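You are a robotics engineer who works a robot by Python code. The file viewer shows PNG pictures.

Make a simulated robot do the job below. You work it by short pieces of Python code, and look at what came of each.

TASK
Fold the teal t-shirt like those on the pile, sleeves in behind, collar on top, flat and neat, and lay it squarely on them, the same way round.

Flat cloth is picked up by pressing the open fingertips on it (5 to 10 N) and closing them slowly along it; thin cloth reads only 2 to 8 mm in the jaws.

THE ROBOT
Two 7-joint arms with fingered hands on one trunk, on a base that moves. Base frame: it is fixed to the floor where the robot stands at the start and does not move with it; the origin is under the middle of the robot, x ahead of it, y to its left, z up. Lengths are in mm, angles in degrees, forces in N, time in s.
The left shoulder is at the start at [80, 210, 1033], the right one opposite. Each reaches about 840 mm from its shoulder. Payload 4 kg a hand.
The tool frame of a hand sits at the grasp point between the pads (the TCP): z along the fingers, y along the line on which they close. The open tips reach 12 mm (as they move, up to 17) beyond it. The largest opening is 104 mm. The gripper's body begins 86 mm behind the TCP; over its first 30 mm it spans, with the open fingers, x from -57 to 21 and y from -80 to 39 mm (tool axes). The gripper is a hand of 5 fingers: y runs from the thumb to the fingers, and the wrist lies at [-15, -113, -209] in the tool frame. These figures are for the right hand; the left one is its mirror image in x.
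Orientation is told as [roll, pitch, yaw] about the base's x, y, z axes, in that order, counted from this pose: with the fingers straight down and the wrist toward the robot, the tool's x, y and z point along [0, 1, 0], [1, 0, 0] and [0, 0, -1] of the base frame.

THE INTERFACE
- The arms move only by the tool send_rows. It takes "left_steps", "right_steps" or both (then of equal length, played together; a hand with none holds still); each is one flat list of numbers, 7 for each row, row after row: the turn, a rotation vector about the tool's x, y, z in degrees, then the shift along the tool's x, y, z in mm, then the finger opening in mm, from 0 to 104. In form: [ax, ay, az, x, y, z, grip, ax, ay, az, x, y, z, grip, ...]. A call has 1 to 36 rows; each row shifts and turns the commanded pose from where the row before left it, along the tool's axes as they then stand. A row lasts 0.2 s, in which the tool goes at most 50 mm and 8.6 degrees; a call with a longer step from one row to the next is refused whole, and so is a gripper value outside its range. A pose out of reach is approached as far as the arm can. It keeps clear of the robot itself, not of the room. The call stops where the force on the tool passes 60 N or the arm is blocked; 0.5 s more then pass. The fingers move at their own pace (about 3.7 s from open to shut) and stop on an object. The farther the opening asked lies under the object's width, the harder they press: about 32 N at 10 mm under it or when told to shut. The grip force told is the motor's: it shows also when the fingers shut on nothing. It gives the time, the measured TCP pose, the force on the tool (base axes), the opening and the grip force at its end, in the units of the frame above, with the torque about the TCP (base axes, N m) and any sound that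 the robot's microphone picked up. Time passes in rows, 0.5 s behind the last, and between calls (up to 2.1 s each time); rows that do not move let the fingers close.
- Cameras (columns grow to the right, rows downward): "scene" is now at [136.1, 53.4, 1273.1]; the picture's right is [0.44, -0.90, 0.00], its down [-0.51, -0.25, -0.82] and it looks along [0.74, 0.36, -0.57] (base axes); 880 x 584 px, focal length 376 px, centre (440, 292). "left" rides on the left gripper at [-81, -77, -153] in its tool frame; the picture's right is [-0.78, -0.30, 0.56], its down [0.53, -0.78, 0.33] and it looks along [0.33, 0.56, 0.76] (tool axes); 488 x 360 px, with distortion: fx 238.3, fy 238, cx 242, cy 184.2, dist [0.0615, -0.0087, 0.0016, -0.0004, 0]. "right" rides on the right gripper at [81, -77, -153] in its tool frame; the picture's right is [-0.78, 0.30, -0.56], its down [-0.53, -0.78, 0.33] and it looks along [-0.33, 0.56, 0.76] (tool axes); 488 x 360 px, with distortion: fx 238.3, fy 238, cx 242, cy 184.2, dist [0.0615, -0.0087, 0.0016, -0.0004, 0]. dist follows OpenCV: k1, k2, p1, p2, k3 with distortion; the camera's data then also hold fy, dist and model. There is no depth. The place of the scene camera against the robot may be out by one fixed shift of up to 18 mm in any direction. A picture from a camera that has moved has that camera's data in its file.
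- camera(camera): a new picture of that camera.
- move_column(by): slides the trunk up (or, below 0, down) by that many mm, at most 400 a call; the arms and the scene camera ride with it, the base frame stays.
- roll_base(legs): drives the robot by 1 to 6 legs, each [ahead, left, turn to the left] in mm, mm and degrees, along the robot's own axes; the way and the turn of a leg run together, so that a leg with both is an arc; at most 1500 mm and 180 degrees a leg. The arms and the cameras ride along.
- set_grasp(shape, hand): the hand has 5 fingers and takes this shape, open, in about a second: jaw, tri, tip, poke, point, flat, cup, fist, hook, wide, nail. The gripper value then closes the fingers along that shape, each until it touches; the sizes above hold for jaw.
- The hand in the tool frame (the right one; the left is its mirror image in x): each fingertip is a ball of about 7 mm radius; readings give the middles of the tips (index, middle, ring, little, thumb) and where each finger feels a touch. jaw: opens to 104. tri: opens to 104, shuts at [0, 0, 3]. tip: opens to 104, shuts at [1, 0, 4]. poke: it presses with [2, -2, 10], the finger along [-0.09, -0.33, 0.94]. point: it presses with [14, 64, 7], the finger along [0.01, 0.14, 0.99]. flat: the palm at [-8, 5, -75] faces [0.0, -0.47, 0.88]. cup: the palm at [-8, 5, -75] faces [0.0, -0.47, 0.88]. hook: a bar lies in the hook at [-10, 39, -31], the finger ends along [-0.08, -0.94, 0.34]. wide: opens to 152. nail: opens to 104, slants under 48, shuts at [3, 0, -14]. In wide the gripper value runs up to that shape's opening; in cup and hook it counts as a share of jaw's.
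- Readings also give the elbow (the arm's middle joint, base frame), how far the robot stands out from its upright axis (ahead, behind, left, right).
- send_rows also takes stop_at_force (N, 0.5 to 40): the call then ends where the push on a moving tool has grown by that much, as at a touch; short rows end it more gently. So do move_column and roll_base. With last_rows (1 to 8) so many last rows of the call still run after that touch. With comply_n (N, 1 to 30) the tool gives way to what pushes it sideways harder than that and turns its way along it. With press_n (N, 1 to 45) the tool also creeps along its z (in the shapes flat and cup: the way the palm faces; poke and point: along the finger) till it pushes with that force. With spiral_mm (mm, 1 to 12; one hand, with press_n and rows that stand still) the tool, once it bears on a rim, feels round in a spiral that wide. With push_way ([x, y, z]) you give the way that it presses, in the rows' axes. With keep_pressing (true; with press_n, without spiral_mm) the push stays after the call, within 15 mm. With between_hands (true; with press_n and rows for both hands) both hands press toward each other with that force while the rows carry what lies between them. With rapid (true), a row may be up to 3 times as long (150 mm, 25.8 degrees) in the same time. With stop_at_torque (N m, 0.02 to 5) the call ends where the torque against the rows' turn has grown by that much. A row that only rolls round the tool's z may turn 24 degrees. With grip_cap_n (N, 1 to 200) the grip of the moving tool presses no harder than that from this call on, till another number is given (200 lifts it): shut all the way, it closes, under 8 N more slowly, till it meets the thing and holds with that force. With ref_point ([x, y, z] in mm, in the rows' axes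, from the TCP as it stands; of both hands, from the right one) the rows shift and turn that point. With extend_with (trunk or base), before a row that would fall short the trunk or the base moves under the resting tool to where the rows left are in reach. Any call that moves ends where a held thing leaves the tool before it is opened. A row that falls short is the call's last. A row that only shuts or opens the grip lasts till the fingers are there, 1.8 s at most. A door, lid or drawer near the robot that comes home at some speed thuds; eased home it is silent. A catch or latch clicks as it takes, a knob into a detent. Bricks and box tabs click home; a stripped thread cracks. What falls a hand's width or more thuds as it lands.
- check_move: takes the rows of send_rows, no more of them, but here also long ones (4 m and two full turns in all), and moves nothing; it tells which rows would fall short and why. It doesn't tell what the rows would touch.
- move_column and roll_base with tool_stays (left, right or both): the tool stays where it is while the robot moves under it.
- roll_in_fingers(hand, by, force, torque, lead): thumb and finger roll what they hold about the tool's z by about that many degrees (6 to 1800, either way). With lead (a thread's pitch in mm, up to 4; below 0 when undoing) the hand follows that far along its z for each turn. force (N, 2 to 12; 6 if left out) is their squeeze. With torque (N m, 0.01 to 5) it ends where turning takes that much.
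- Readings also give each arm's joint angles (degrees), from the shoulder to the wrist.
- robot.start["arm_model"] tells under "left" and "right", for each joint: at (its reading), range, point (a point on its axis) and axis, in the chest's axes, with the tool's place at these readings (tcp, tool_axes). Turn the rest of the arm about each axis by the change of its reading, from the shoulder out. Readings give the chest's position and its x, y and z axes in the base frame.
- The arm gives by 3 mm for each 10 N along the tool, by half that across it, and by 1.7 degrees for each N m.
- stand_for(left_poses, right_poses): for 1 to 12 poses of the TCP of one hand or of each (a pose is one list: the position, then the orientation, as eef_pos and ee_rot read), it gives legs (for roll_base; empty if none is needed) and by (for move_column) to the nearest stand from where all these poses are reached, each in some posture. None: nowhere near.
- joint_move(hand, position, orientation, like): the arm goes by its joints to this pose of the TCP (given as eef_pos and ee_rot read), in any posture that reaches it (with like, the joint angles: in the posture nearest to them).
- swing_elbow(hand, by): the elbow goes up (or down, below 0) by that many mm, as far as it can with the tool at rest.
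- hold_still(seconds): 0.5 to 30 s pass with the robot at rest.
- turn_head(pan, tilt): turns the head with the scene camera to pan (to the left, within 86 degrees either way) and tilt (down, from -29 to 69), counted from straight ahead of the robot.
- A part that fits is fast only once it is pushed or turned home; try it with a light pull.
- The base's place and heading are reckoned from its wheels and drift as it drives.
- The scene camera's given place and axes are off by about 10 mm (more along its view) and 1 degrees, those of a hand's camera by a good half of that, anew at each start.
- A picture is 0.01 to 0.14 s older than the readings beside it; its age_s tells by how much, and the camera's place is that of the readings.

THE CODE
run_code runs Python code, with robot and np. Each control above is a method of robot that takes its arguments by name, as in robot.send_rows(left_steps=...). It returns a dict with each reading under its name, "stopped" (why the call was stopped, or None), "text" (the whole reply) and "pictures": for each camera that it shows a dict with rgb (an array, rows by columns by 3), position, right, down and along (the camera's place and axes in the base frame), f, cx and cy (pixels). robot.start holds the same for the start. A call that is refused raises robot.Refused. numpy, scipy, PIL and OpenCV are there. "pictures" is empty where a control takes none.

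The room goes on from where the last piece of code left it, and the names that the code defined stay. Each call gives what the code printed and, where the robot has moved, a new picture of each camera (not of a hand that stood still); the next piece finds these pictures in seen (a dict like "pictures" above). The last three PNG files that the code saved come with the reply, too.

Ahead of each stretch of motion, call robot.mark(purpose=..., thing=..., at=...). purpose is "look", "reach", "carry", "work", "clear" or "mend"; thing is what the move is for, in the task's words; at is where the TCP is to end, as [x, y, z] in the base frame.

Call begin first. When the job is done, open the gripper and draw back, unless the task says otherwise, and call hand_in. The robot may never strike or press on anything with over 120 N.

Request:
begin()

```text
The code runs in /workdir/runs/start0.
t: 0.0
left_eef_pos: [406.3, 433.0, 1036.4]
left_ee_rot: [-0.1, 0.2, 0.0]
left_force: [0.0, 0.0, 0.0]
left_ft_torque: [0.0, 0.0, 0.0]
left_gripper_width: 103.7
left_grasp_force: 0.0
left_shape: jaw
left_fingertips: [[-6.5, 58.0, 3.5], [10.7, 59.2, 3.1], [27.8, 59.8, -0.4], [43.2, 57.1, -18.5], [0.7, -59.4, 1.9]]
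left_joint angles: [87.3, 94.5, -45.8, 93.5, 92.4, -97.2, 8.7]
left_elbow: [80.0, 510.0, 1043.0]
right_eef_pos: [492.7, -30.2, 1022.1]
right_ee_rot: [-0.1, 0.1, 0.0]
right_force: [0.0, 0.0, 0.0]
right_ft_torque: [0.0, 0.0, 0.0]
right_gripper_width: 103.7
right_grasp_force: 0.1
right_shape: jaw
right_fingertips: [[6.4, 58.2, 3.5], [-10.9, 59.2, 3.9], [-27.9, 59.5, 0.1], [-42.6, 57.1, -18.6], [0.8, -59.2, 1.8]]
right_joint angles: [-67.0, 93.0, 48.6, 90.8, -78.9, -97.0, -19.8]
right_elbow: [183.0, 72.0, 1036.0]
trunk travel left (down, up): [-408.0, 432.0]
robot x, y, heading: [-2.1, 2.9, -0.2]
stands out: [570.0, 270.0, 560.0, 290.0]
chest position: [2.0, 2.1, 1033.2]
chest axes: [[1.0, 0.0, -0.0019], [0.0, 1.0, -0.002], [0.0019, 0.002, 1.0]]
head pan, tilt: [26.1, 34.8]
at 0 s; pictures: scene, right, left
```

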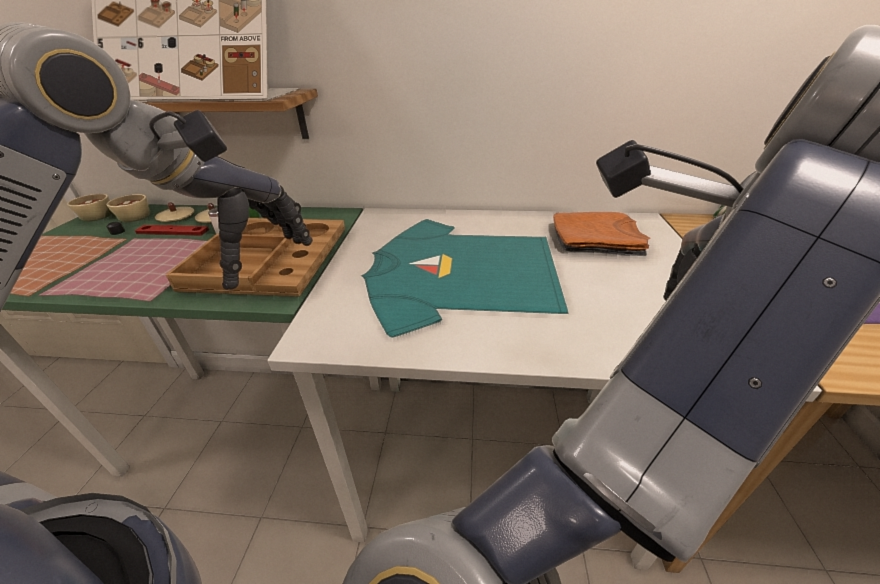

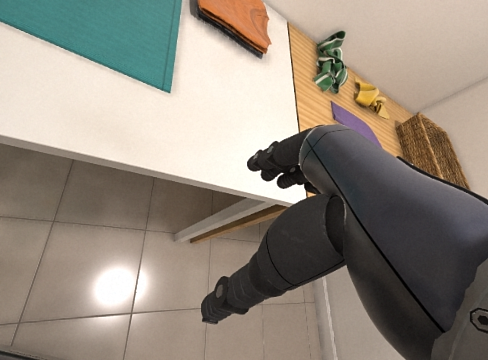

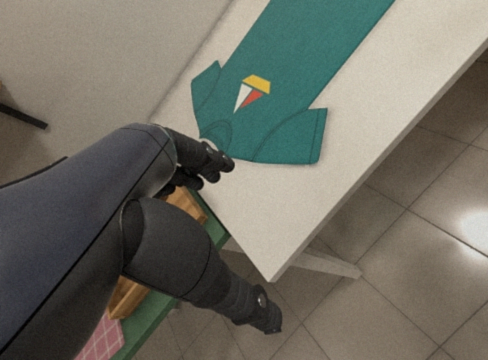

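```python
import numpy as np, cv2
from PIL import Image
S=robot.start
print(S.keys())
for k,p in S['pictures'].items():
    print(k,{a:(b if a!='rgb' else b.shape) for a,b in p.items()})
print(S['arm_model'])
def crop(p,box,s,name):
    im=Image.fromarray(p['rgb'] if isinstance(p,dict) else p).crop(box)
    im=im.resize((int(im.width*s),int(im.height*s)),Image.BICUBIC); im.save(name)
P=S['pictures']
crop(P['scene'],(530,190,680,280),7,'a.png')
crop(P['scene'],(340,200,600,350),4,'b.png')
crop(P['right'],(150,0,320,110),6,'c.png')
```

```text
dict_keys(['stopped', 'text', 't', 'left_eef_pos', 'left_ee_rot', 'left_force', 'left_ft_torque', 'left_gripper_width', 'left_grasp_force', 'left_shape', 'left_fingertips', 'left_joint angles', 'left_elbow', 'right_eef_pos', 'right_ee_rot', 'right_force', 'right_ft_torque', 'right_gripper_width', 'right_grasp_force', 'right_shape', 'right_fingertips', 'right_joint angles', 'right_elbow', 'trunk travel left (down, up)', 'robot x, y, heading', 'stands out', 'chest position', 'chest axes', 'head pan, tilt', 'pictures', 'arm_model'])
scene {'position': array([ 136.1,   53.4, 1273.1]), 'right': array([ 0.4404, -0.8978,  0.001 ]), 'down': array([-0.5143, -0.2531, -0.8194]), 'along': array([ 0.7359,  0.3603, -0.5732]), 'f': 376.3, 'cx': 440.0, 'cy': 292.0, 'age_s': 0.085, 'rgb': (584, 880, 3)}
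right {'position': array([ 416.1,   51.5, 1174.9]), 'right': array([ 0.2977, -0.7753,  0.557 ]), 'down': array([-0.7781, -0.5351, -0.329 ]), 'along': array([ 0.5531, -0.3355, -0.7626]), 'f': 238.3, 'cx': 242.0, 'cy': 184.2, 'fy': 238.0, 'dist': array([ 0.0615, -0.0087,  0.0016, -0.0004,  0.    ]), 'model': 'radial', 'age_s': 0.11, 'rgb': (360, 488, 3)}
left {'position': array([ 330.4,  351.9, 1189.3]), 'right': array([-0.2984, -0.7763, -0.5551]), 'down': array([-0.7787,  0.5344, -0.3288]), 'along': array([ 0.5519,  0.3342, -0.764 ]), 'f': 238.3, 'cx': 242.0, 'cy': 184.2, 'fy': 238.0, 'dist': array([ 0.0615, -0.0087,  0.0016, -0.0004,  0.    ]), 'model': 'radial', 'age_s': 0.108, 'rgb': (360, 488, 3)}
{'left': {'at': [87.25, 94.53, -45.78, 93.5, 92.39, -97.16, 8.67], 'range': [[-107.0, 107.0], [-66.0, 124.0], [-147.0, 147.0], [2.0, 147.0], [-164.0, 164.0], [-115.0, 115.0], [-172.0, 172.0]], 'point': [[77.9, 207.8, 70.7], [78.0, 207.9, 0.7], [82.3, 297.5, 8.0], [78.1, 508.4, 11.1], [144.2, 474.1, 74.9], [288.5, 443.2, 215.7], [330.7, 443.4, 159.8]], 'axis': [[-0.0019, -0.002, 1.0], [0.9988, -0.048, 0.0018], [-0.0477, -0.9956, -0.0811], [0.7008, 0.0246, -0.713], [-0.7076, 0.1514, -0.6902], [-0.1201, -0.9883, -0.0937], [-0.6027, -0.0024, 0.7979]], 'slides': [False, False, False, False, False, False, False], 'tcp': [402.2, 428.8, 6.5], 'tool_axes': [[-0.0002, 1.0, 0.0028], [1.0, 0.0002, 0.0012], [0.0012, 0.0028, -1.0]]}, 'right': {'at': [-67.01, 92.97, 48.64, 90.77, -78.88, -96.96, -19.84], 'range': [[-107.0, 107.0], [-66.0, 124.0], [-147.0, 147.0], [2.0, 147.0], [-164.0, 164.0], [-115.0, 115.0], [-172.0, 172.0]], 'point': [[77.9, -212.2, 69.8], [78.0, -212.1, -0.2], [113.1, -129.3, 4.7], [181.4, 70.2, 2.9], [237.9, 19.4, 65.0], [374.8, -49.6, 199.6], [417.0, -49.5, 143.8]],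 'axis': [[0.0019, 0.002, -1.0], [0.9206, -0.3905, 0.001], [0.3899, 0.9193, 0.0544], [0.625, -0.2208, -0.7488], [0.671, -0.3383, 0.6598], [-0.2709, -0.9402, -0.2065], [0.6038, 0.0011, -0.7972]], 'slides': [False, False, False, False, False, False, False], 'tcp': [488.8, -34.3, -9.3], 'tool_axes': [[0.0004, 1.0, 0.0016], [1.0, -0.0004, 0.0024], [0.0024, 0.0016, -1.0]]}}
at 0 s; pictures: a.png, b.png, c.png
```

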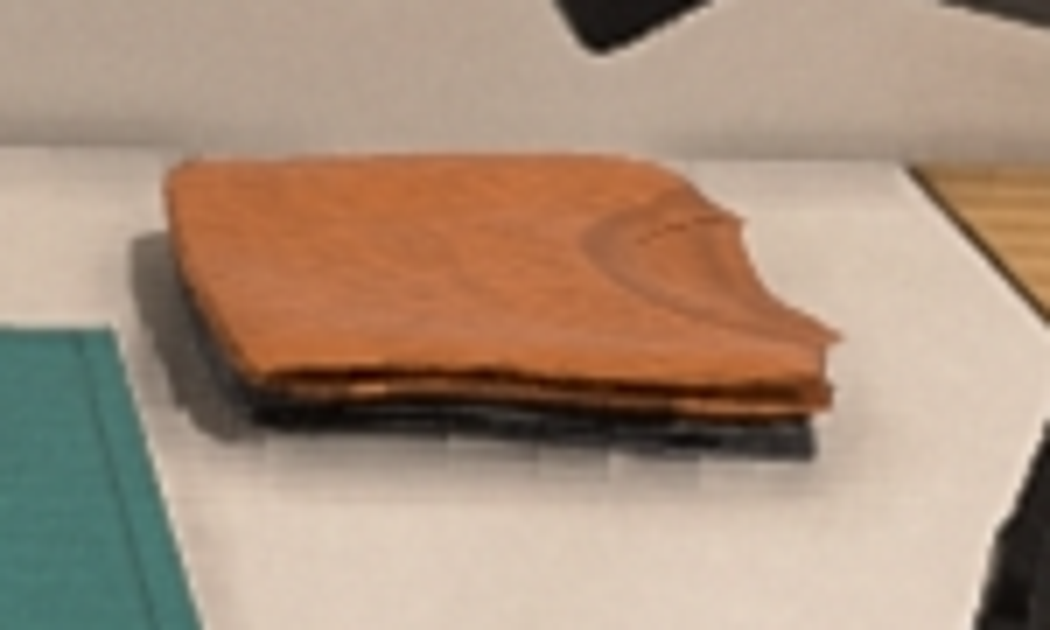

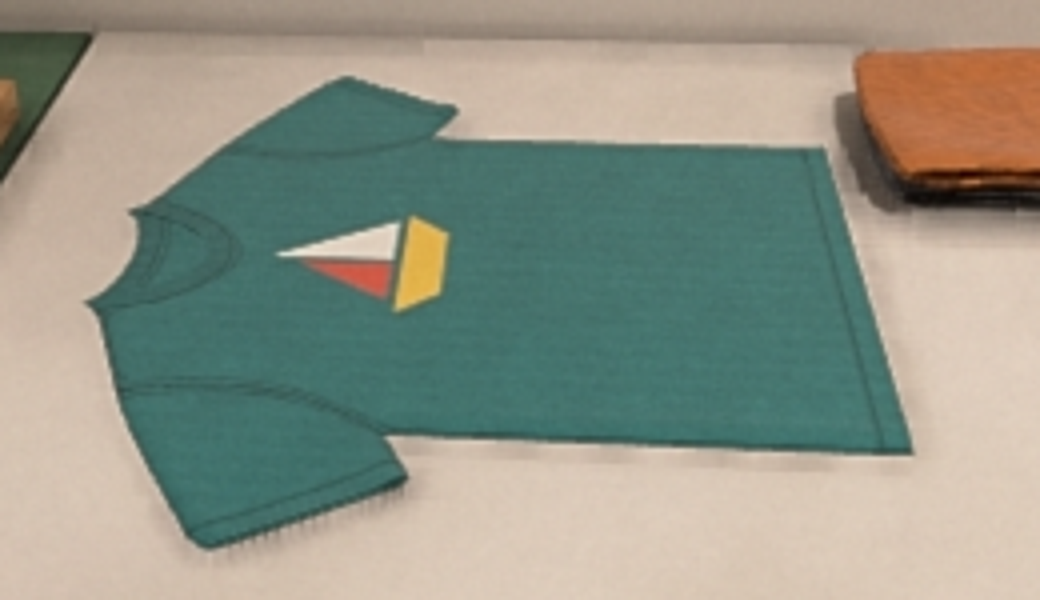

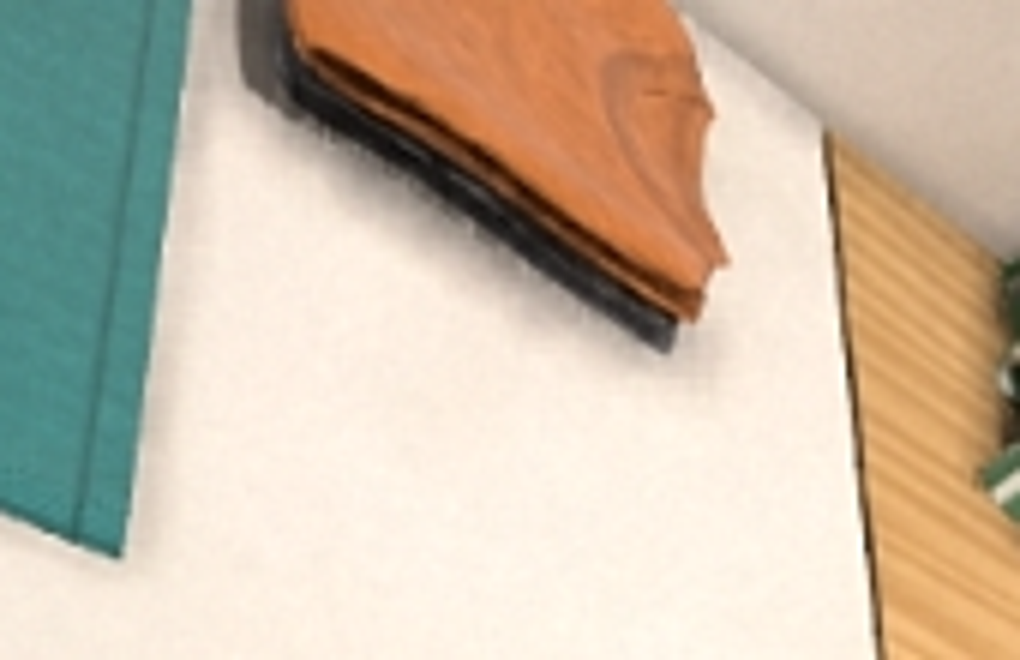

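```python
def ray(p,u,v):
    if 'dist' in p:
        K=np.array([[p['f'],0,p['cx']],[0,p['fy'],p['cy']],[0,0,1]])
        x,y=cv2.undistortPoints(np.array([[[u,v]]],float),K,np.array(p['dist']))[0,0]
    else:
        x,y=(u-p['cx'])/p['f'],(v-p['cy'])/p['f']
    d=np.array(p['along'])+x*np.array(p['right'])+y*np.array(p['down'])
    return np.array(p['position']),d/np.linalg.norm(d)
def onz(p,u,v,z):
    o,d=ray(p,u,v); return o+d*(z-o[2])/d[2]
def tri(*obs):
    A=np.zeros((3,3));b=np.zeros(3);R=[]
    for p,u,v in obs:
        o,d=ray(p,u,v);M=np.eye(3)-np.outer(d,d);A+=M;b+=M@o;R.append((o,M))
    x=np.linalg.solve(A,b)
    return x.round(1),[round(float(np.linalg.norm(M@(x-o))),1) for o,M in R]
def proj(p,X):
    X=np.atleast_2d(np.array(X,float))-np.array(p['position'])
    c=np.stack([X@p['right'],X@p['down'],X@p['along']],1)
    x=c[:,0]/c[:,2];y=c[:,1]/c[:,2]
    if 'dist' in p:
        k1,k2,p1,p2,k3=p['dist'];r2=x*x+y*y;g=1+k1*r2+k2*r2*r2
        x,y=x*g+2*p1*x*y+p2*(r2+2*x*x),y*g+p1*(r2+2*y*y)+2*p2*x*y
    u=p['cx']+p['f']*x;v=p['cy']+p.get('fy',p['f'])*y
    bad=(c[:,2]<=0)|(x*x+y*y>4)
    u[bad]=-1e4;v[bad]=-1e4
    return np.stack([u,v],1)
sc,rc,lc=P['scene'],P['right'],P['left']
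print('hem near',tri((sc,568,313.3),(rc,170,92.7)))
print('table corner',tri((sc,268.5,361),(lc,271,282)))
print('sleeve near',tri((sc,442,319.5),(lc,327.5,108)))
print('sleeve near2',tri((sc,391,337),(lc,318,163)))
print('sleeve far',tri((sc,454,226.5),(lc,218,60)))
print('pile collar',tri((sc,650.5,238.3),(rc,271.5,44)))
print('pile black',tri((sc,646.5,255.3),(rc,261.5,58.5)))
print('table back',tri((sc,659,213),(rc,287,21)))
crop(P['left'],(170,0,420,300),4,'a.png')
crop(P['scene'],(0,0,880,584),1.8,'b.png')
```

```text
hem near (array([716.7,  85.8, 855. ]), [5.1, 5.1])
table corner (array([417.2, 530.3, 801.8]), [8.4, 8.4])
sleeve near (array([644.3, 301. , 808. ]), [4.6, 4.6])
sleeve near2 (array([559.5, 366.5, 804.2]), [6.3, 6.3])
sleeve far (array([1027. ,  447.6,  812.1]), [4.8, 4.8])
pile collar (array([941.8, -18.3, 922.6]), [9.5, 9.5])
pile black (array([940.3, -21.5, 885.5]), [9.6, 9.6])
table back (array([ 827.4,   -3.7, 1018.1]), [11.9, 11.9])
at 0 s; pictures: a.png, b.png
```

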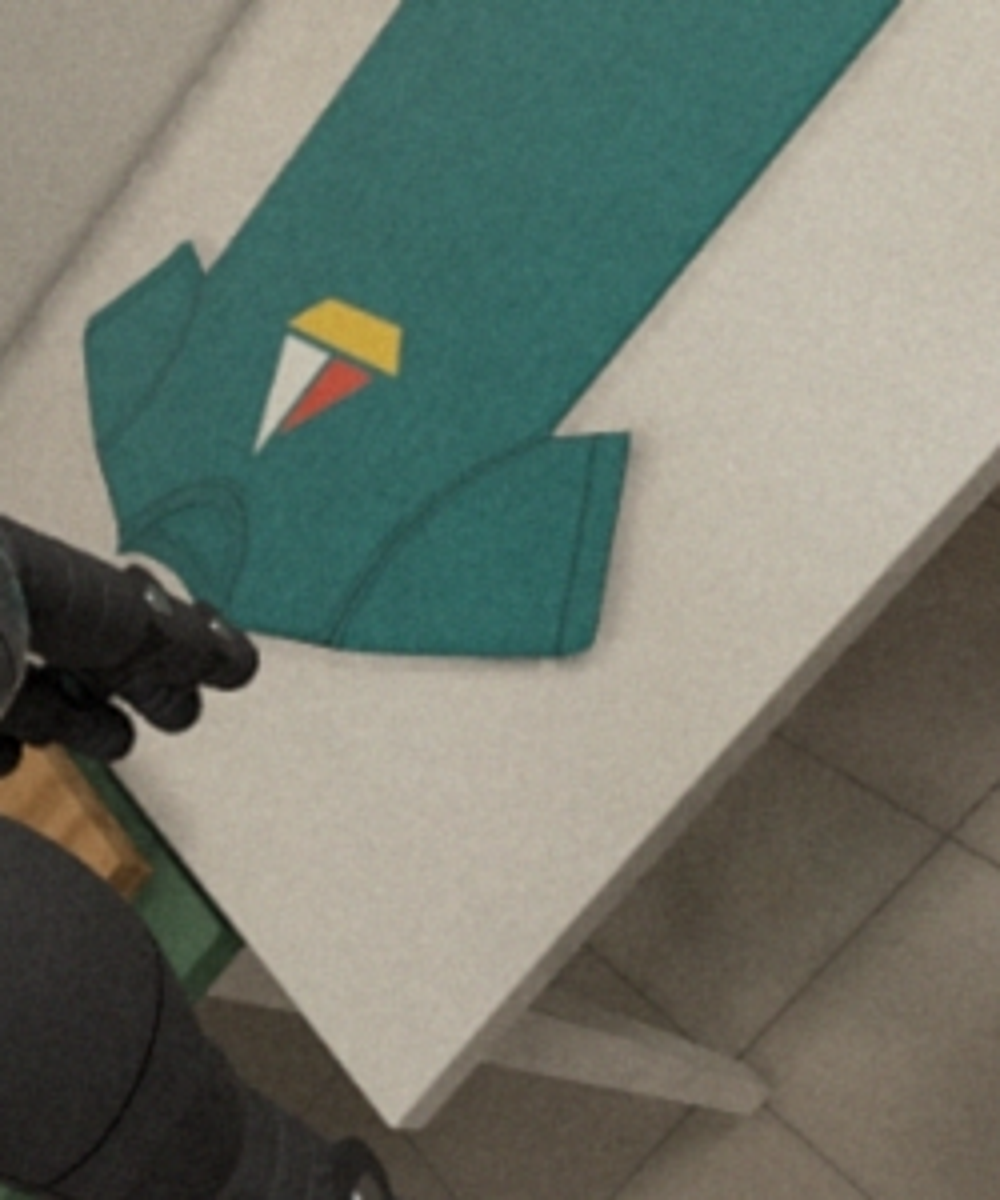

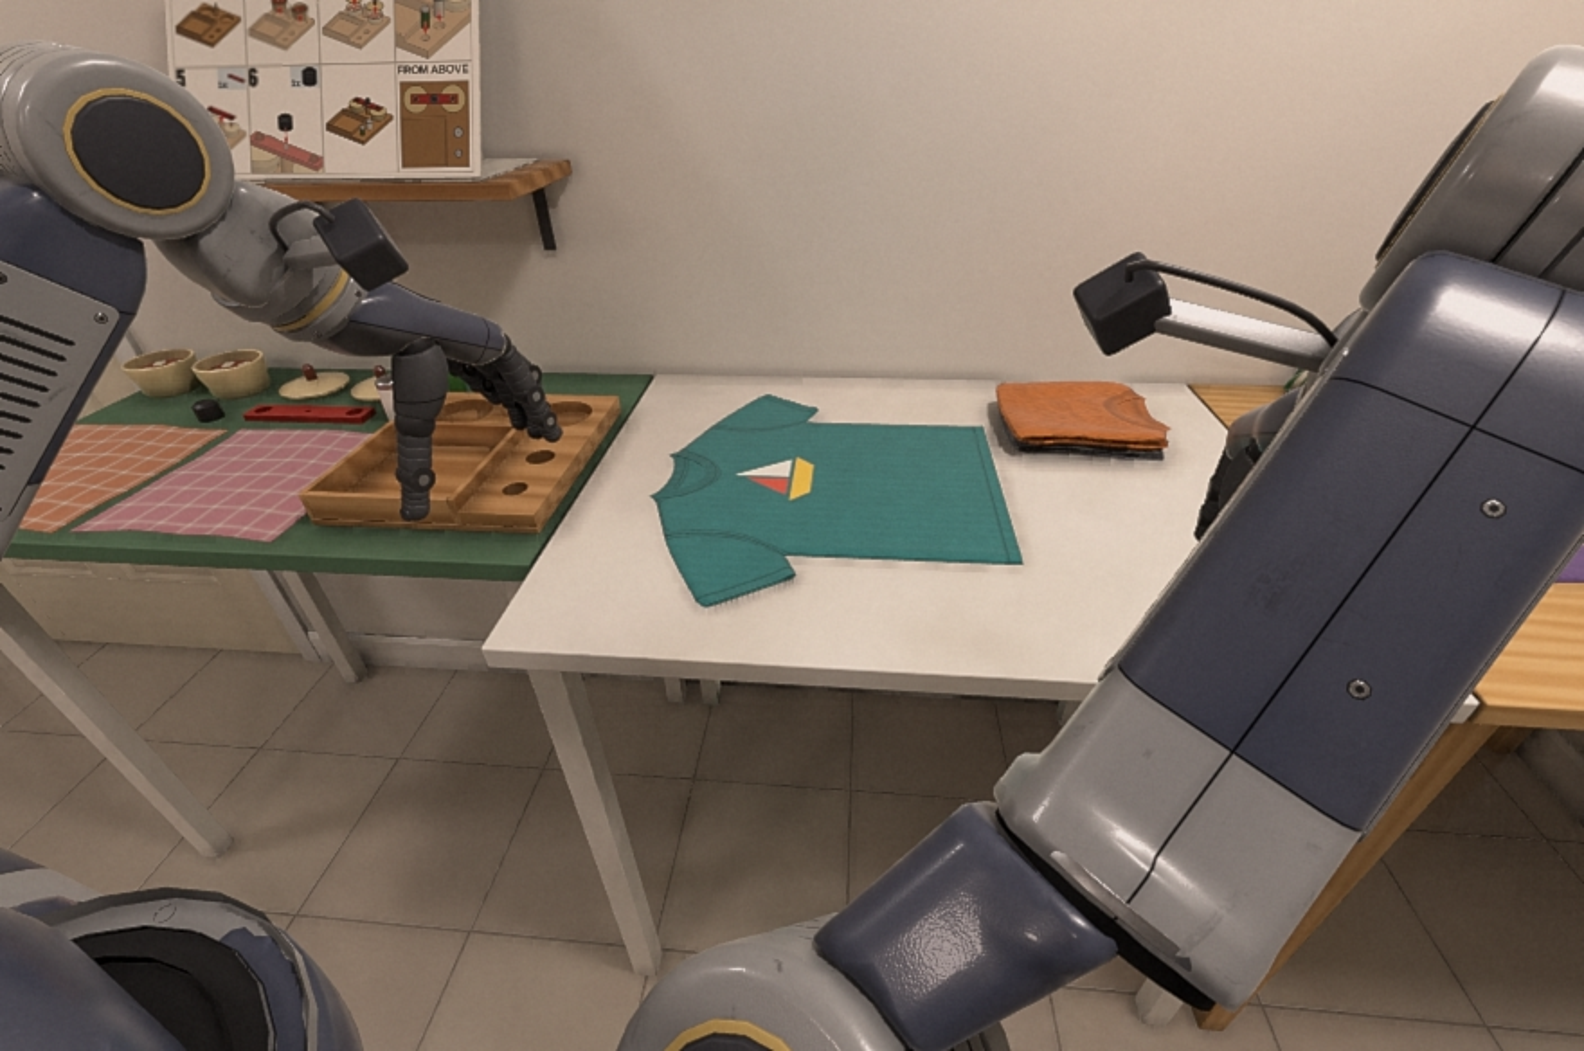

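```python
def topview(p,z,O,ang,xr,yr,s=1.0,name=None,grid=50):
    # table frame: origin O, a = ahead (ang), l = left. picture up = +a, right = -l
    c,sn=np.cos(np.radians(ang)),np.sin(np.radians(ang))
    A=np.arange(xr[1],xr[0],-1/s);L=np.arange(yr[1],yr[0],-1/s)
    LL,AA=np.meshgrid(L,A)
    X=np.stack([O[0]+c*AA-sn*LL,O[1]+sn*AA+c*LL,np.full_like(AA,z)],-1).reshape(-1,3)
    uv=proj(p,X).reshape(len(A),len(L),2).astype(np.float32)
    im=cv2.remap(p['rgb'],uv[...,0],uv[...,1],cv2.INTER_CUBIC)
    im=np.ascontiguousarray(im)
    if grid:
        ov=im.copy()
        for a in np.arange(np.ceil(xr[0]/grid)*grid,xr[1],grid):
            r=int(round((xr[1]-a)*s));cv2.line(ov,(0,r),(im.shape[1],r),(255,255,0),1)
        for l in np.arange(np.ceil(yr[0]/grid)*grid,yr[1],grid):
            q=int(round((yr[1]-l)*s));cv2.line(ov,(q,0),(q,im.shape[0]),(255,255,0),1)
        im=cv2.addWeighted(ov,0.3,im,0.7,0)
        for a in np.arange(np.ceil(xr[0]/grid)*grid,xr[1],grid):
            cv2.putText(im,str(int(a)),(2,int((xr[1]-a)*s)-2),0,0.42,(0,0,255),1,cv2.LINE_AA)
        for l in np.arange(np.ceil(yr[0]/grid)*grid,yr[1],grid):
            cv2.putText(im,str(int(l)),(int((yr[1]-l)*s)+2,12),0,0.42,(0,0,255),1,cv2.LINE_AA)
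    if name: Image.fromarray(im).save(name)
    return im
for q in [(268.5,361),(610,380),(363,208),(659,213),(821,386)]:
    print(q,onz(sc,*q,800).round())
for q in [(271,282),(419,112)]: print('L',onz(lc,*q,800).round())
for q in [(0,134),(305,205),(287,21),(296,110)]: print('R',onz(rc,*q,800).round())
topview(sc,802,(0,0),22,(500,1300),(-700,450),1.2,'a.png')
topview(lc,802,(0,0),22,(500,1300),(-700,450),1.2,'b.png')
topview(rc,802,(0,0),22,(500,1300),(-700,450),1.2,'c.png');
```

```text
(268.5, 361) [424. 526. 800.]
(610, 380) [640. -11. 800.]
(363, 208) [1058.  781.  800.]
(659, 213) [1435.  -75.  800.]
(821, 386) [ 778. -319.  800.]
L [411. 537. 800.]
L [537. 212. 800.]
R [545. 210. 800.]
R [ 744. -289.  800.]
R [1379.  -51.  800.]
R [1019. -190.  800.]
at 0 s; pictures: a.png, b.png, c.png
```

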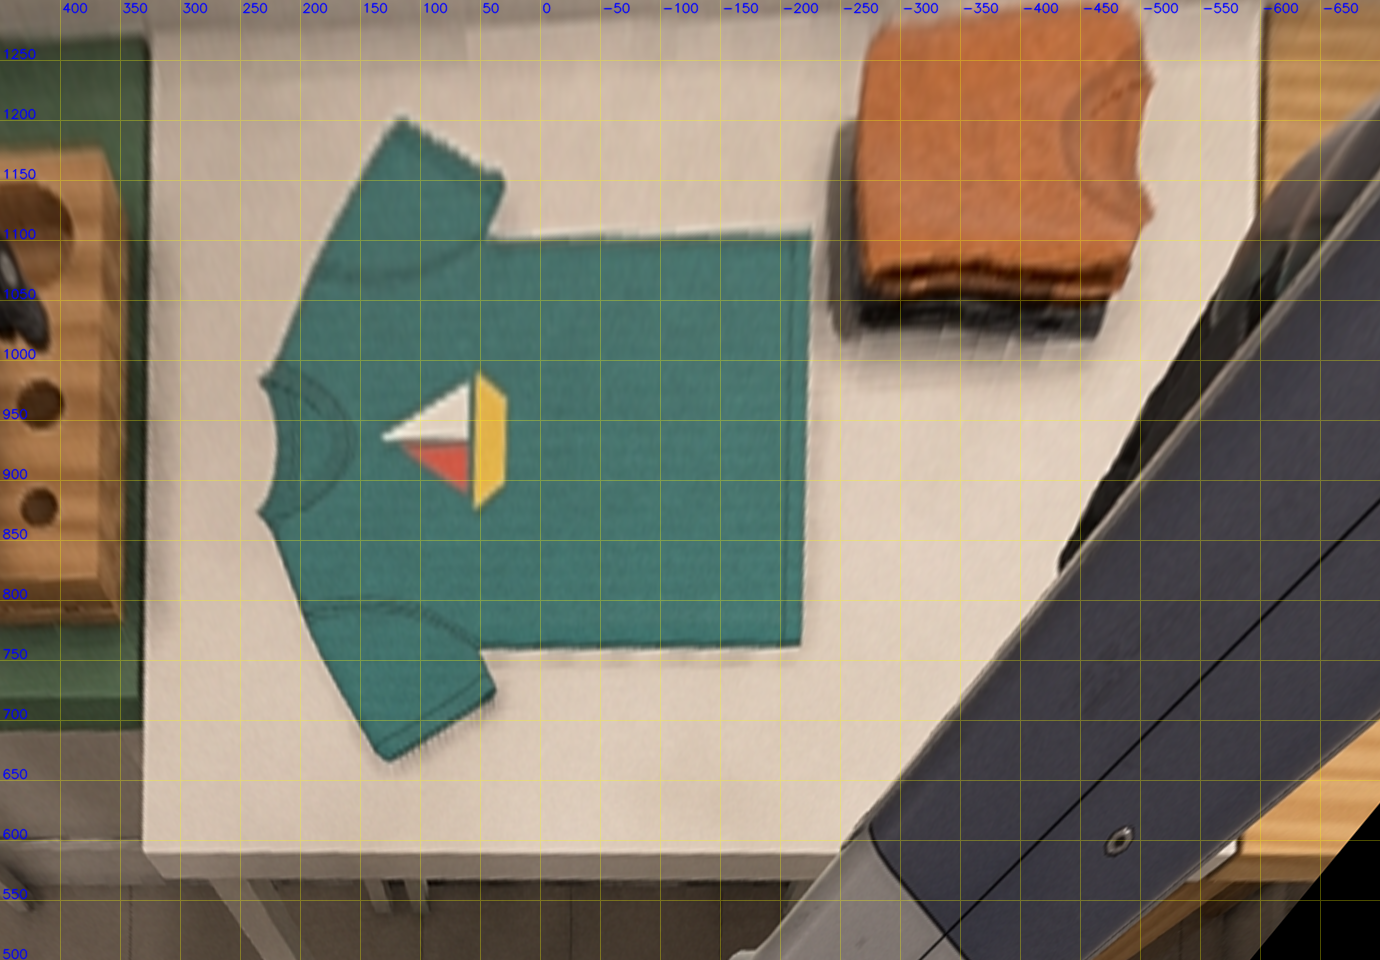

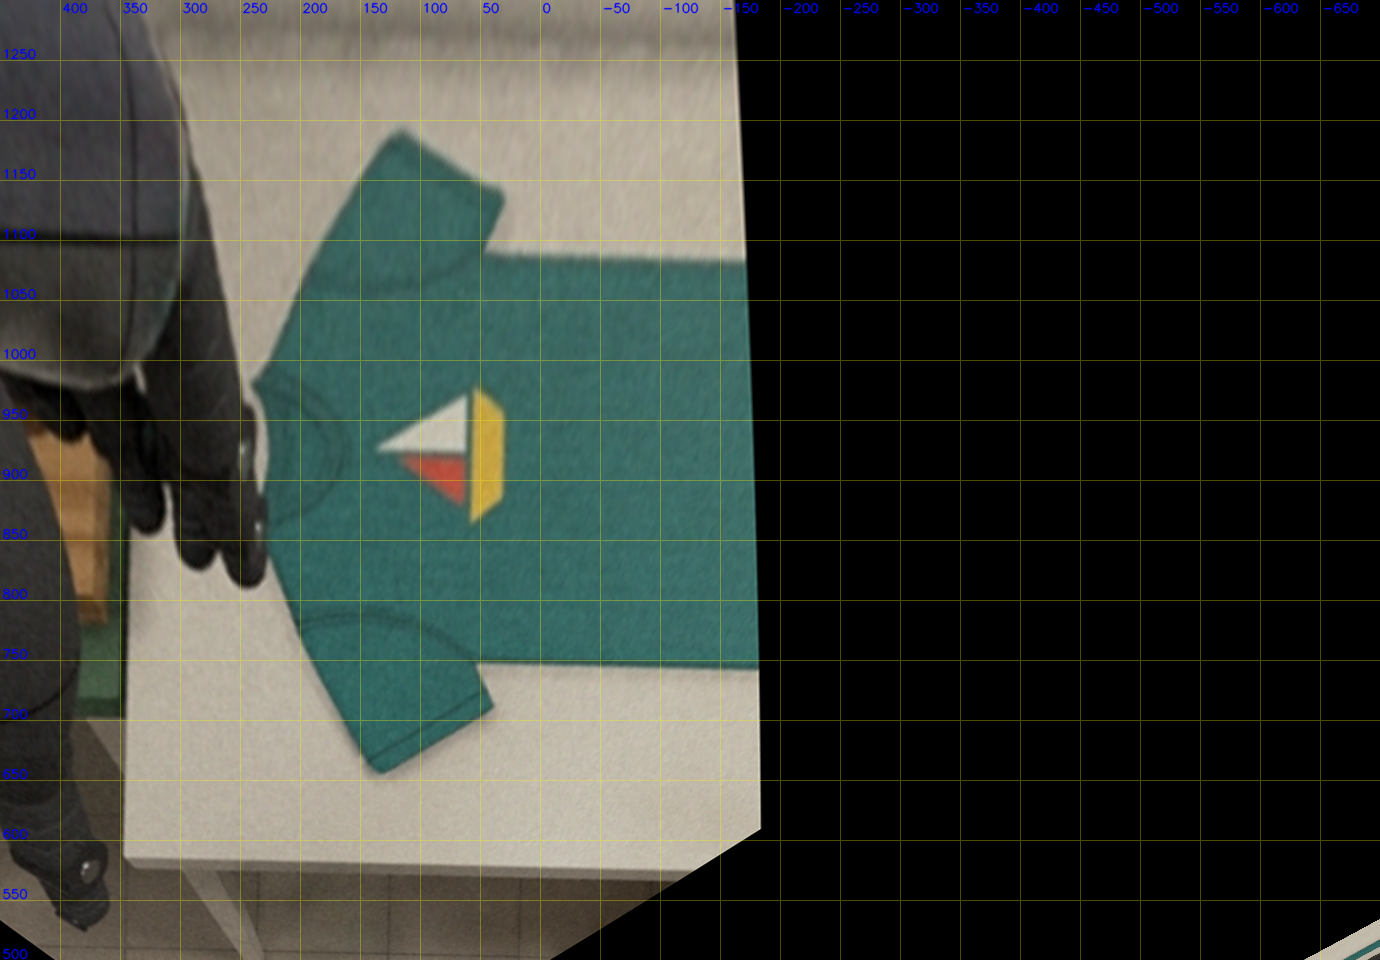

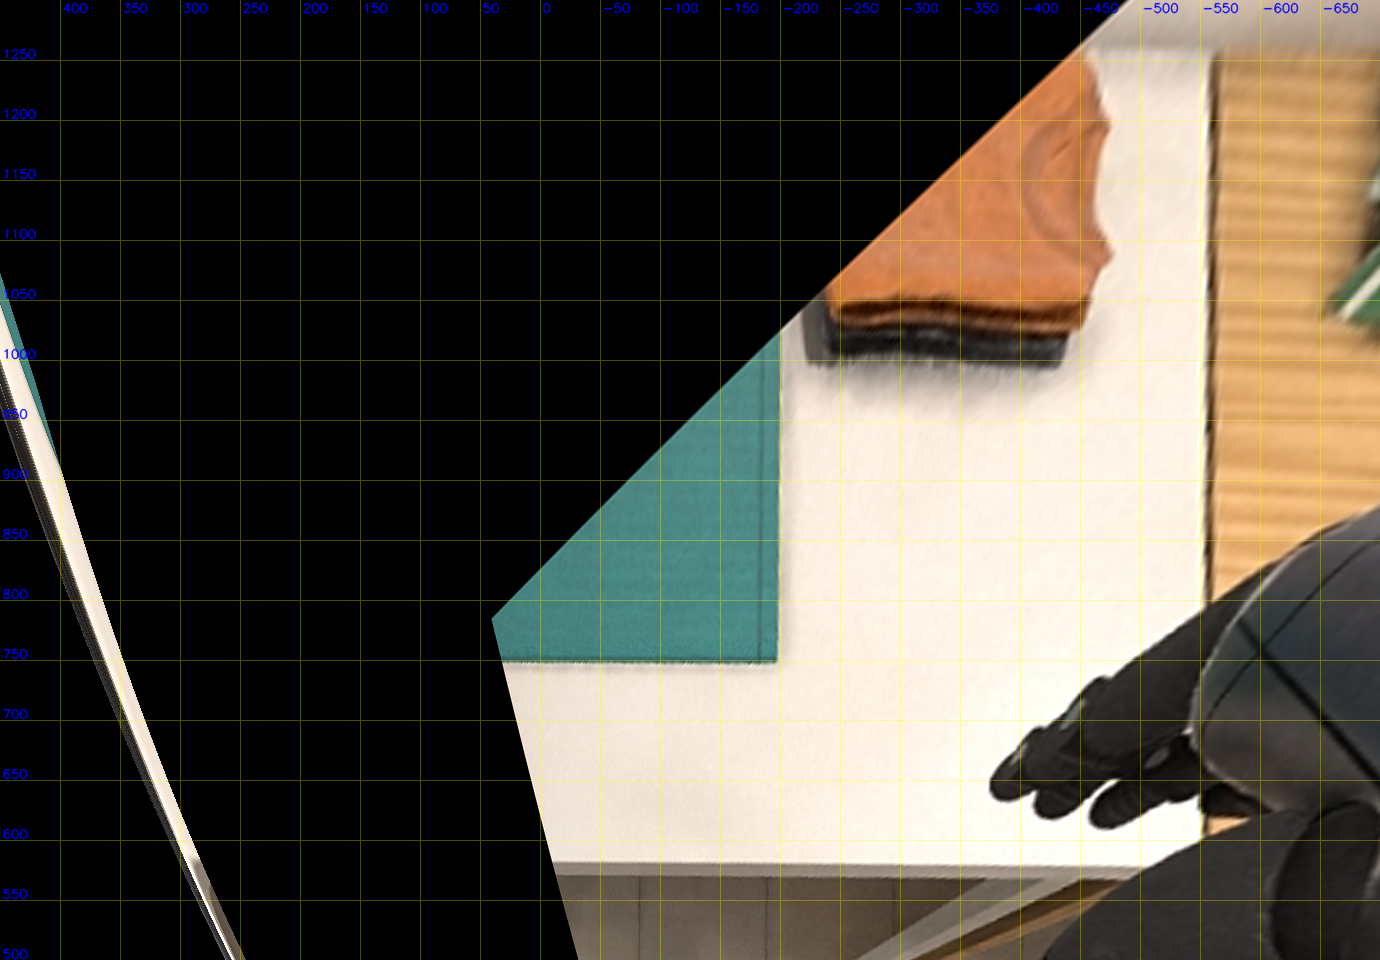

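```python
from scipy.spatial.transform import Rotation as Rot
from scipy.optimize import least_squares
ANG=21.7; ZT=800.
ca,sa=np.cos(np.radians(ANG)),np.sin(np.radians(ANG))
RT=np.array([[ca,-sa,0],[sa,ca,0],[0,0,1]])
def T2B(p): return RT@np.array(p,float)
def B2T(p): return RT.T@np.array(p,float)
R0=np.array([[0,1,0],[1,0,0],[0,0,-1.]]).T
def rpy2R(r): return Rot.from_euler('xyz',r,degrees=True).as_matrix()@R0
def R2rpy(R): return Rot.from_matrix(R@R0.T).as_euler('xyz',degrees=True)
def RTab(roll=0,pitch=0,yaw=0): return RT@rpy2R([roll,pitch,yaw])
for nm,q in [('leg near left',(359,541)),('leg right',(640,567)),('wood leg',(673,571)),('far',(375,390))]:
    print(nm,B2T(onz(sc,*q,0)).round())
print('right cam legs',B2T(onz(rc,177,239,0)).round(),B2T(onz(rc,193,241,0)).round(),'left',B2T(onz(lc,359,273,0)).round())
def pose(p,R): return [float(x) for x in list(T2B(p))+list(R2rpy(R))]
for a in [900,1015,1100,1150,1200,1250,1300]:
    try:
        r=robot.stand_for(left_poses=[pose([a,190,812],RTab())],right_poses=[pose([a,-175,812],RTab())])
        print(a,r['text'])
    except Exception as e: print(a,e)
```

```text
leg near left [628. 282.   0.]
leg right [ 625. -544.    0.]
wood leg [ 622. -635.    0.]
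far [1206.  360.    0.]
right cam legs [ 623. -510.    0.] [ 620. -594.    0.] left [616. 307.   0.]
900 legs: [[300.0, 150.0, 0.0]]
by: 0.0
1015 legs: [[450.0, 75.0, 0.0]]
by: 0.0
1100 legs: [[525.0, 150.0, 0.0]]
by: 0.0
1150 legs: [[525.0, 150.0, 0.0], [0.0, 0.0, 15.0]]
by: 0.0
1200 legs: [[600.0, 150.0, 0.0], [0.0, 0.0, 15.0]]
by: 0.0
1250 legs: [[600.0, 150.0, 0.0], [0.0, 0.0, 15.0]]
by: 0.0
1300 legs: [[600.0, 150.0, 0.0], [0.0, 0.0, 15.0]]
by: 0.0
at 0 s; pictures: scene
```

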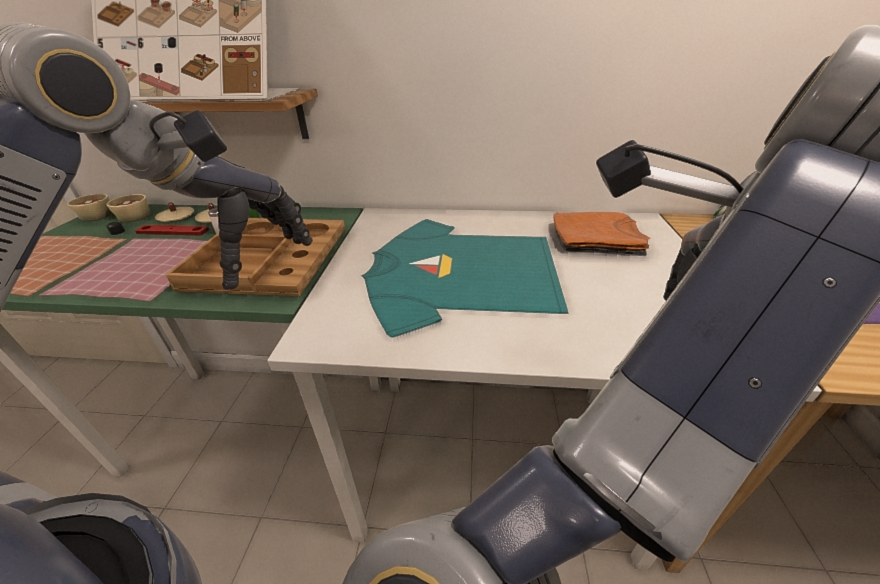

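```python
AM=S['arm_model']
def fk(h,q,allpts=False):
    m=AM[h];R=np.eye(3);t=np.zeros(3);pts=[]
    for i in range(7):
        p=np.array(m['point'][i]);ax=np.array(m['axis'][i]);ax=ax/np.linalg.norm(ax)
        pts.append(R@p+t)
        Ri=Rot.from_rotvec(ax*np.radians(q[i]-m['at'][i])).as_matrix()
        t=R@(p-Ri@p)+t;R=R@Ri
    P_=R@np.array(m['tcp'])+t;Rr=R@np.array(m['tool_axes']).T
    return (P_,Rr,np.array(pts)) if allpts else (P_,Rr)
def ik(h,p,R,q0,w=0.02,elbz=None):
    rg=np.array(AM[h]['range'])
    def f(q):
        P_,Rr,pts=fk(h,q,True)
        e=list(P_-p)+list(Rot.from_matrix(Rr@R.T).as_rotvec()*300)+list(w*(q-q0))
        if elbz is not None: e.append(0.05*(pts[3][2]-elbz))
        return e
    r=least_squares(f,np.clip(q0,rg[:,0]+3,rg[:,1]-3),bounds=(rg[:,0]+2,rg[:,1]-2))
    return r.x,np.linalg.norm(r.fun[:3]),np.degrees(np.linalg.norm(r.fun[3:6])/300)
qL=np.array(AM['left']['at']);
np.set_printoptions(precision=1,suppress=True,linewidth=160)
print(fk('left',qL,True))
for sg in [(1,1,1,1,1,1,1),(1,1,-1,1,-1,1,-1),(1,1,1,1,-1,1,-1),(1,1,-1,1,1,1,1)]:
    print(sg,fk('right',qL*np.array(sg),True)[0],fk('right',qL*np.array(sg),True)[2][3])
print(fk('left',np.zeros(7),True)); print(fk('right',np.zeros(7),True))
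```

```text
(array([402.2, 428.8,   6.5]), array([[-0.,  1.,  0.],
       [ 1.,  0.,  0.],
       [ 0.,  0., -1.]]), array([[ 77.9, 207.8,  70.7],
       [ 78. , 207.9,   0.7],
       [ 82.3, 297.5,   8. ],
       [ 78.1, 508.4,  11.1],
       [144.2, 474.1,  74.9],
       [288.5, 443.2, 215.7],
       [330.7, 443.4, 159.8]]))
(1, 1, 1, 1, 1, 1, 1) [ 402.3 -432.9    4.8] [  78.1 -512.5    9. ]
(1, 1, -1, 1, -1, 1, -1) [-220.7 -492.8    3.5] [ 106.8 -511.1    9. ]
(1, 1, 1, 1, -1, 1, -1) [  81.3 -453.   331.5] [  78.1 -512.5    9. ]
(1, 1, -1, 1, 1, 1, 1) [  92.9 -422.5  330.6] [ 106.8 -511.1    9. ]
(array([  44.3,  194.6, -834.8]), array([[-0. ,  0.8, -0.6],
       [ 1. ,  0. ,  0. ],
       [ 0. , -0.6, -0.8]]), array([[  77.9,  207.8,   70.7],
       [  78. ,  208. ,    0.7],
       [  78.2,  208.1,  -89.3],
       [  58.6,  208.5, -299.4],
       [  78.8,  208.8, -395.3],
       [  79.2,  209.2, -599.3],
       [  79.3,  209.3, -669.3]]))
(array([  44.3, -195.4, -835.7]), array([[-0. ,  0.8, -0.6],
       [ 1. ,  0. ,  0. ],
       [ 0. , -0.6, -0.8]]), array([[  77.9, -212.2,   69.8],
       [  78. , -212. ,   -0.2],
       [  78.2, -211.9,  -90.3],
       [  58.5, -211.4, -300.2],
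       [  78.7, -211.3, -396.3],
       [  79.1, -210.9, -600.3],
       [  79.2, -210.7, -670.2]]))
at 0 s; pictures: none, as the robot has not moved
```

```python
def test(st,seq,h,q0=None,verbose=True):
    q=np.array(qL if q0 is None else q0,float);out=[]
    for nm,p,r in seq:
        pc=np.array(p,float)-np.array(st,float)
        q,e,er=ik(h,pc,rpy2R(r),q)
        pts=fk(h,q,True)[2]+np.array(st)
        if verbose: print(f'{h[0]} {nm:10s} err {e:5.1f} {er:4.1f} q',q.round(),'elb',pts[3].round(),'wr',pts[5].round())
    return q
seqL=[('pinch',(1015,190,812),(0,0,0)),('lift',(1060,190,1200),(0,-35,0)),('mid',(880,190,960),(0,-35,0)),('lay',(740,190,820),(0,-35,0)),
 ('sleeve',(1085,120,812),(0,0,0)),('over',(790,120,825),(0,0,0)),('colF',(919,205,812),(0,0,-80)),('colM',(919,10,1000),(0,0,-80)),('colE',(919,-185,830),(0,0,-80))]
seqR=[('pinch',(1015,-175,812),(0,0,0)),('lift',(1060,-175,1200),(0,-35,0)),('mid',(880,-175,960),(0,-35,0)),('lay',(740,-175,820),(0,-35,0)),
 ('hem',(1000,-180,812),(0,0,0)),('over',(870,-180,825),(0,0,0)),('colN',(755,205,812),(0,0,80)),('colM',(755,10,1000),(0,0,80)),('colE',(755,-185,830),(0,0,80))]
for st in [(400,-30,1153),(370,-30,1153),(400,-30,1233)]:
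    print(st);test(st,seqL,'left');test(st,seqR,'right')
```

```text
(400, -30, 1153)
l pinch      err   0.0  0.0 q [ 43.  59. -79.  77.  37. -61.  34.] elb [650. 367. 996.] wr [ 902.  205. 1021.]
l lift       err   0.0  0.0 q [ 42.  88. -55.  89.  41. -68.  39.] elb [ 688.  392. 1133.] wr [ 847.  205. 1306.]
l mid        err   0.0  0.0 q [  85.   54. -104.  131.   -2.  -56.   58.] elb [480. 424. 981.] wr [ 667.  205. 1066.]
l lay        err  48.8  6.5 q [ 105.   65. -145.  130.  -40.  -43.   91.] elb [ 395.  445. 1043.] wr [583. 222. 969.]
l sleeve     err   0.0  0.0 q [ 24.  74. -92.  55.  53. -50.  45.] elb [ 735.  313. 1073.] wr [ 971.  135. 1021.]
l over       err   0.0  0.0 q [  59.   67. -114.  126.   22.  -77.   79.] elb [ 607.  427. 1046.] wr [ 677.  135. 1034.]
l colF       err   0.0  0.0 q [ 51.  58. -70.  67.  88. -82. -72.] elb [622. 384. 989.] wr [ 914.  319. 1021.]
l colM       err   0.0  0.0 q [ 27.  78. -62.  77.  92. -83. -33.] elb [ 730.  326. 1084.] wr [ 914.  124. 1209.]
l colE       err   0.0  0.0 q [ -3.  67. -72.  55.  79. -57. -31.] elb [ 752.  182. 1029.] wr [ 914.  -71. 1039.]
r pinch      err   0.0  0.0 q [ 33.  60. -79.  76.  33. -65.  46.] elb [ 684. -397.  998.] wr [ 902. -190. 1021.]
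r lift       err   0.0  0.0 q [ 31.  90. -58.  88.  34. -74.  47.] elb [ 725. -413. 1145.] wr [ 847. -190. 1306.]
r mid        err   0.0  0.0 q [  58.   62. -105.  131.  -10.  -77.   77.] elb [ 602. -479. 1016.] wr [ 667. -190. 1066.]
r lay        err  35.4  5.1 q [  39.   59. -145.  127.  -31. -108.  112.] elb [ 676. -418. 1010.] wr [ 554. -149.  953.]
r hem        err   0.0  0.0 q [ 36.  73. -97.  81.  42. -58.  59.] elb [ 699. -426. 1066.] wr [ 886. -195. 1021.]
r over       err   0.0  0.0 q [  50.   70. -105.  111.   31.  -70.   73.] elb [ 645. -473. 1057.] wr [ 756. -195. 1034.]
r colN       err   0.0  0.0 q [-11.  70. -92.  76.  64. -47.  11.] elb [ 759. -209. 1051.] wr [ 750.   91. 1021.]
r colM       err   0.0  0.0 q [ 26.  83. -73. 110.  88. -72.   3.] elb [ 737. -389. 1113.] wr [ 750. -104. 1209.]
r colE       err   0.0  0.0 q [  74.   66. -102.  112.   89.  -61.  -45.] elb [ 538. -512. 1035.] wr [ 750. -299. 1039.]
(370, -30, 1153)
l pinch      err   0.0  0.0 q [ 38.  62. -77.  69.  41. -58.  32.] elb [ 642.  356. 1008.] wr [ 902.  205. 1021.]
l lift       err   0.0  0.0 q [ 39.  89. -56.  82.  41. -64.  37.] elb [ 669.  381. 1140.] wr [ 847.  205. 1306.]
l mid        err   0.0  0.0 q [ 79.  51. -97. 126.   1. -55.  53.] elb [474. 413. 968.] wr [ 667.  205. 1066.]
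l lay        err  31.1  4.0 q [ 105.   61. -145.  126.  -44.  -42.   91.] elb [ 367.  435. 1021.] wr [562. 217. 952.]
l sleeve     err   0.0  0.0 q [ 18.  73. -85.  44.  54. -49.  36.] elb [ 714.  285. 1064.] wr [ 971.  135. 1021.]
l over       err   0.0  0.0 q [  58.   64. -108.  121.   24.  -76.   72.] elb [ 577.  419. 1028.] wr [ 677.  135. 1034.]
l colF       err   0.0  0.0 q [ 44.  60. -65.  58.  87. -82. -75.] elb [619. 368. 995.] wr [ 914.  319. 1021.]
l colM       err   0.0  0.0 q [ 23.  78. -60.  69.  91. -84. -38.] elb [ 711.  307. 1085.] wr [ 914.  124. 1209.]
l colE       err   0.0  0.0 q [ -7.  68. -67.  44.  81. -59. -39.] elb [ 723.  162. 1034.] wr [ 914.  -71. 1039.]
r pinch      err   0.0  0.0 q [ 28.  62. -78.  68.  36. -61.  43.] elb [ 672. -384. 1011.] wr [ 902. -190. 1021.]
r lift       err   0.0  0.0 q [ 29.  92. -59.  81.  34. -69.  46.] elb [ 702. -403. 1151.] wr [ 847. -190. 1306.]
r mid        err   0.0  0.0 q [  56.   60. -100.  125.   -8.  -73.   73.] elb [ 576. -470. 1004.] wr [ 667. -190. 1066.]
r lay        err  23.0  3.1 q [  55.   57. -145.  125.  -38.  -92.  106.] elb [ 591. -462. 1005.] wr [ 549. -170.  944.]
r hem        err   0.0  0.0 q [ 32.  72. -94.  73.  44. -56.  54.] elb [ 680. -410. 1061.] wr [ 886. -195. 1021.]
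r over       err   0.0  0.0 q [  48.   69. -101.  105.   33.  -69.   68.] elb [ 623. -464. 1050.] wr [ 756. -195. 1034.]
r colN       err   0.0  0.0 q [-11.  68. -88.  70.  67. -48.   2.] elb [ 725. -208. 1041.] wr [ 750.   91. 1021.]
r colM       err   0.0  0.0 q [ 25.  82. -71. 104.  88. -74.  -2.] elb [ 709. -382. 1102.] wr [ 750. -104. 1209.]
r colE       err   0.0  0.0 q [ 69.  63. -96. 106.  88. -66. -47.] elb [ 526. -498. 1016.] wr [ 750. -299. 1039.]
(400, -30, 1233)
l pinch      err   0.0  0.0 q [ 42.  50. -79.  68.  31. -51.  32.] elb [ 636.  344. 1039.] wr [ 902.  205. 1021.]
l lift       err   0.0  0.0 q [ 44.  74. -58.  95.  30. -64.  39.] elb [ 673.  389. 1144.] wr [ 847.  205. 1306.]
l mid        err   0.0  0.0 q [ 39. -14. -26. 122.  17. -41. -23.] elb [402. 128. 947.] wr [ 667.  205. 1066.]
l lay        err   0.0  0.0 q [-10. -47.   8. 110.  16.   8.  -9.] elb [ 250.  215. 1042.] wr [527. 205. 926.]
l sleeve     err   0.0  0.0 q [ -7.  44.   4.  45.  -5. -52.   5.] elb [ 672.  155. 1005.] wr [ 972.  135. 1021.]
l over       err   0.0  0.0 q [-10. -12.  -2. 116.  -8. -67.  12.] elb [396. 194. 945.] wr [ 677.  135. 1034.]
l colF       err   0.0  0.0 q [ 16.  36.   3.  58.  35. -99. -95.] elb [633. 222. 980.] wr [ 914.  319. 1021.]
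l colM       err   0.0  0.0 q [  -8.   48.    2.   78.   37. -109.  -56.] elb [ 684.  149. 1017.] wr [ 914.  124. 1209.]
l colE       err   0.0  0.0 q [-28.  46.  -3.  45.  32. -68. -55.] elb [ 657.   83. 1012.] wr [ 914.  -71. 1039.]
r pinch      err   0.0  0.0 q [ 31.  51. -80.  68.  25. -55.  45.] elb [ 667. -377. 1041.] wr [ 902. -190. 1021.]
r lift       err   0.0  0.0 q [ 33.  77. -61.  94.  22. -71.  49.] elb [ 713. -413. 1155.] wr [ 847. -190. 1306.]
r mid        err   0.0  0.0 q [ 25. -14. -34. 122. -17. -38.   8.] elb [ 392. -214.  946.] wr [ 667. -190. 1066.]
r lay        err   0.0  0.0 q [ 16. -48. -14. 109. -18.   9.   6.] elb [ 251. -181. 1045.] wr [ 527. -190.  926.]
r hem        err   0.0  0.0 q [  2.  27. -12.  72.  -1. -62.  11.] elb [ 598. -249.  957.] wr [ 886. -195. 1021.]
r over       err   0.0  0.0 q [  2.   4. -12. 102.  -6. -70.  11.] elb [ 478. -246.  932.] wr [ 757. -195. 1034.]
r colN       err   0.0  0.0 q [-35.  32. -27.  67.  28. -62. -24.] elb [ 603. -167.  970.] wr [ 750.   91. 1021.]
r colM       err   0.0  0.0 q [ -12.   31.  -18.  111.   39. -109.  -26.] elb [ 615. -219.  966.] wr [ 750. -104. 1209.]
r colE       err   0.0  0.0 q [  11.    3.    1.  104.   38. -105.  -81.] elb [ 475. -240.  932.] wr [ 750. -299. 1039.]
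at 0 s; pictures: none, as the robot has not moved
```

```python
robot.mark(purpose="reach",thing="teal t-shirt",at=[425,-360,1140])
r=robot.move_column(by=120)
print(r['right_eef_pos'],r['chest position'],r['stopped'])
q,e,er=ik('right',np.array([420,-360,-15.]),rpy2R([0,0,0]),qL);print(q,e)
r=robot.joint_move(hand='right',position=[425,-360,1140],orientation=[0,0,0],like=[float(x) for x in q])
print(r['right_joint angles'],r['right_elbow'],r['stopped'])
r=robot.turn_head(pan=0,tilt=62)
print(r['text'])
```

```text
[493.4, -29.7, 1141.1] [2.5, 2.5, 1155.2] None
[ 81.5  95.4 -49.1 103.2  90.2 -94.6  23.1] 0.0019362354058879221
[79.7, 93.7, -46.7, 102.5, 88.3, -97.2, 22.8] [119.0, -508.0, 1158.0] None
t: 9.2
left_eef_pos: [406.3, 432.3, 1156.8]
left_ee_rot: [-0.1, 0.2, 0.0]
left_force: [0.7, 0.5, 0.5]
left_ft_torque: [0.05, 0.14, -0.12]
left_gripper_width: 103.7
left_grasp_force: 0.1
left_shape: jaw
left_fingertips: [[-6.5, 58.0, 3.5], [10.7, 59.2, 3.1], [27.8, 59.8, -0.4], [43.2, 57.1, -18.5], [0.7, -59.4, 1.9]]
left_joint angles: [87.0, 94.4, -45.5, 93.1, 92.2, -97.6, 8.4]
left_elbow: [82.0, 511.0, 1161.0]
right_eef_pos: [424.9, -359.6, 1140.1]
right_ee_rot: [0.1, -0.2, -0.1]
right_force: [1.3, -0.2, 0.4]
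right_ft_torque: [0.07, 0.15, 0.11]
right_gripper_width: 103.7
right_grasp_force: 0.0
right_shape: jaw
right_fingertips: [[6.4, 58.2, 3.5], [-10.9, 59.2, 3.9], [-27.9, 59.5, 0.1], [-42.6, 57.1, -18.6], [0.8, -59.2, 1.8]]
right_joint angles: [79.7, 93.7, -46.7, 102.5, 88.3, -97.1, 22.8]
right_elbow: [119.0, -508.0, 1158.0]
trunk travel left (down, up): [-528.0, 312.0]
robot x, y, heading: [-2.1, 2.9, -0.2]
stands out: [500.0, 270.0, 560.0, 570.0]
chest position: [2.0, 0.2, 1152.0]
chest axes: [[1.0, 0.0, -0.0017], [0.0, 1.0, -0.0002], [0.0017, 0.0002, 1.0]]
head pan, tilt: [0.0, 62.0]
at 9 s; pictures: scene, right, left
```

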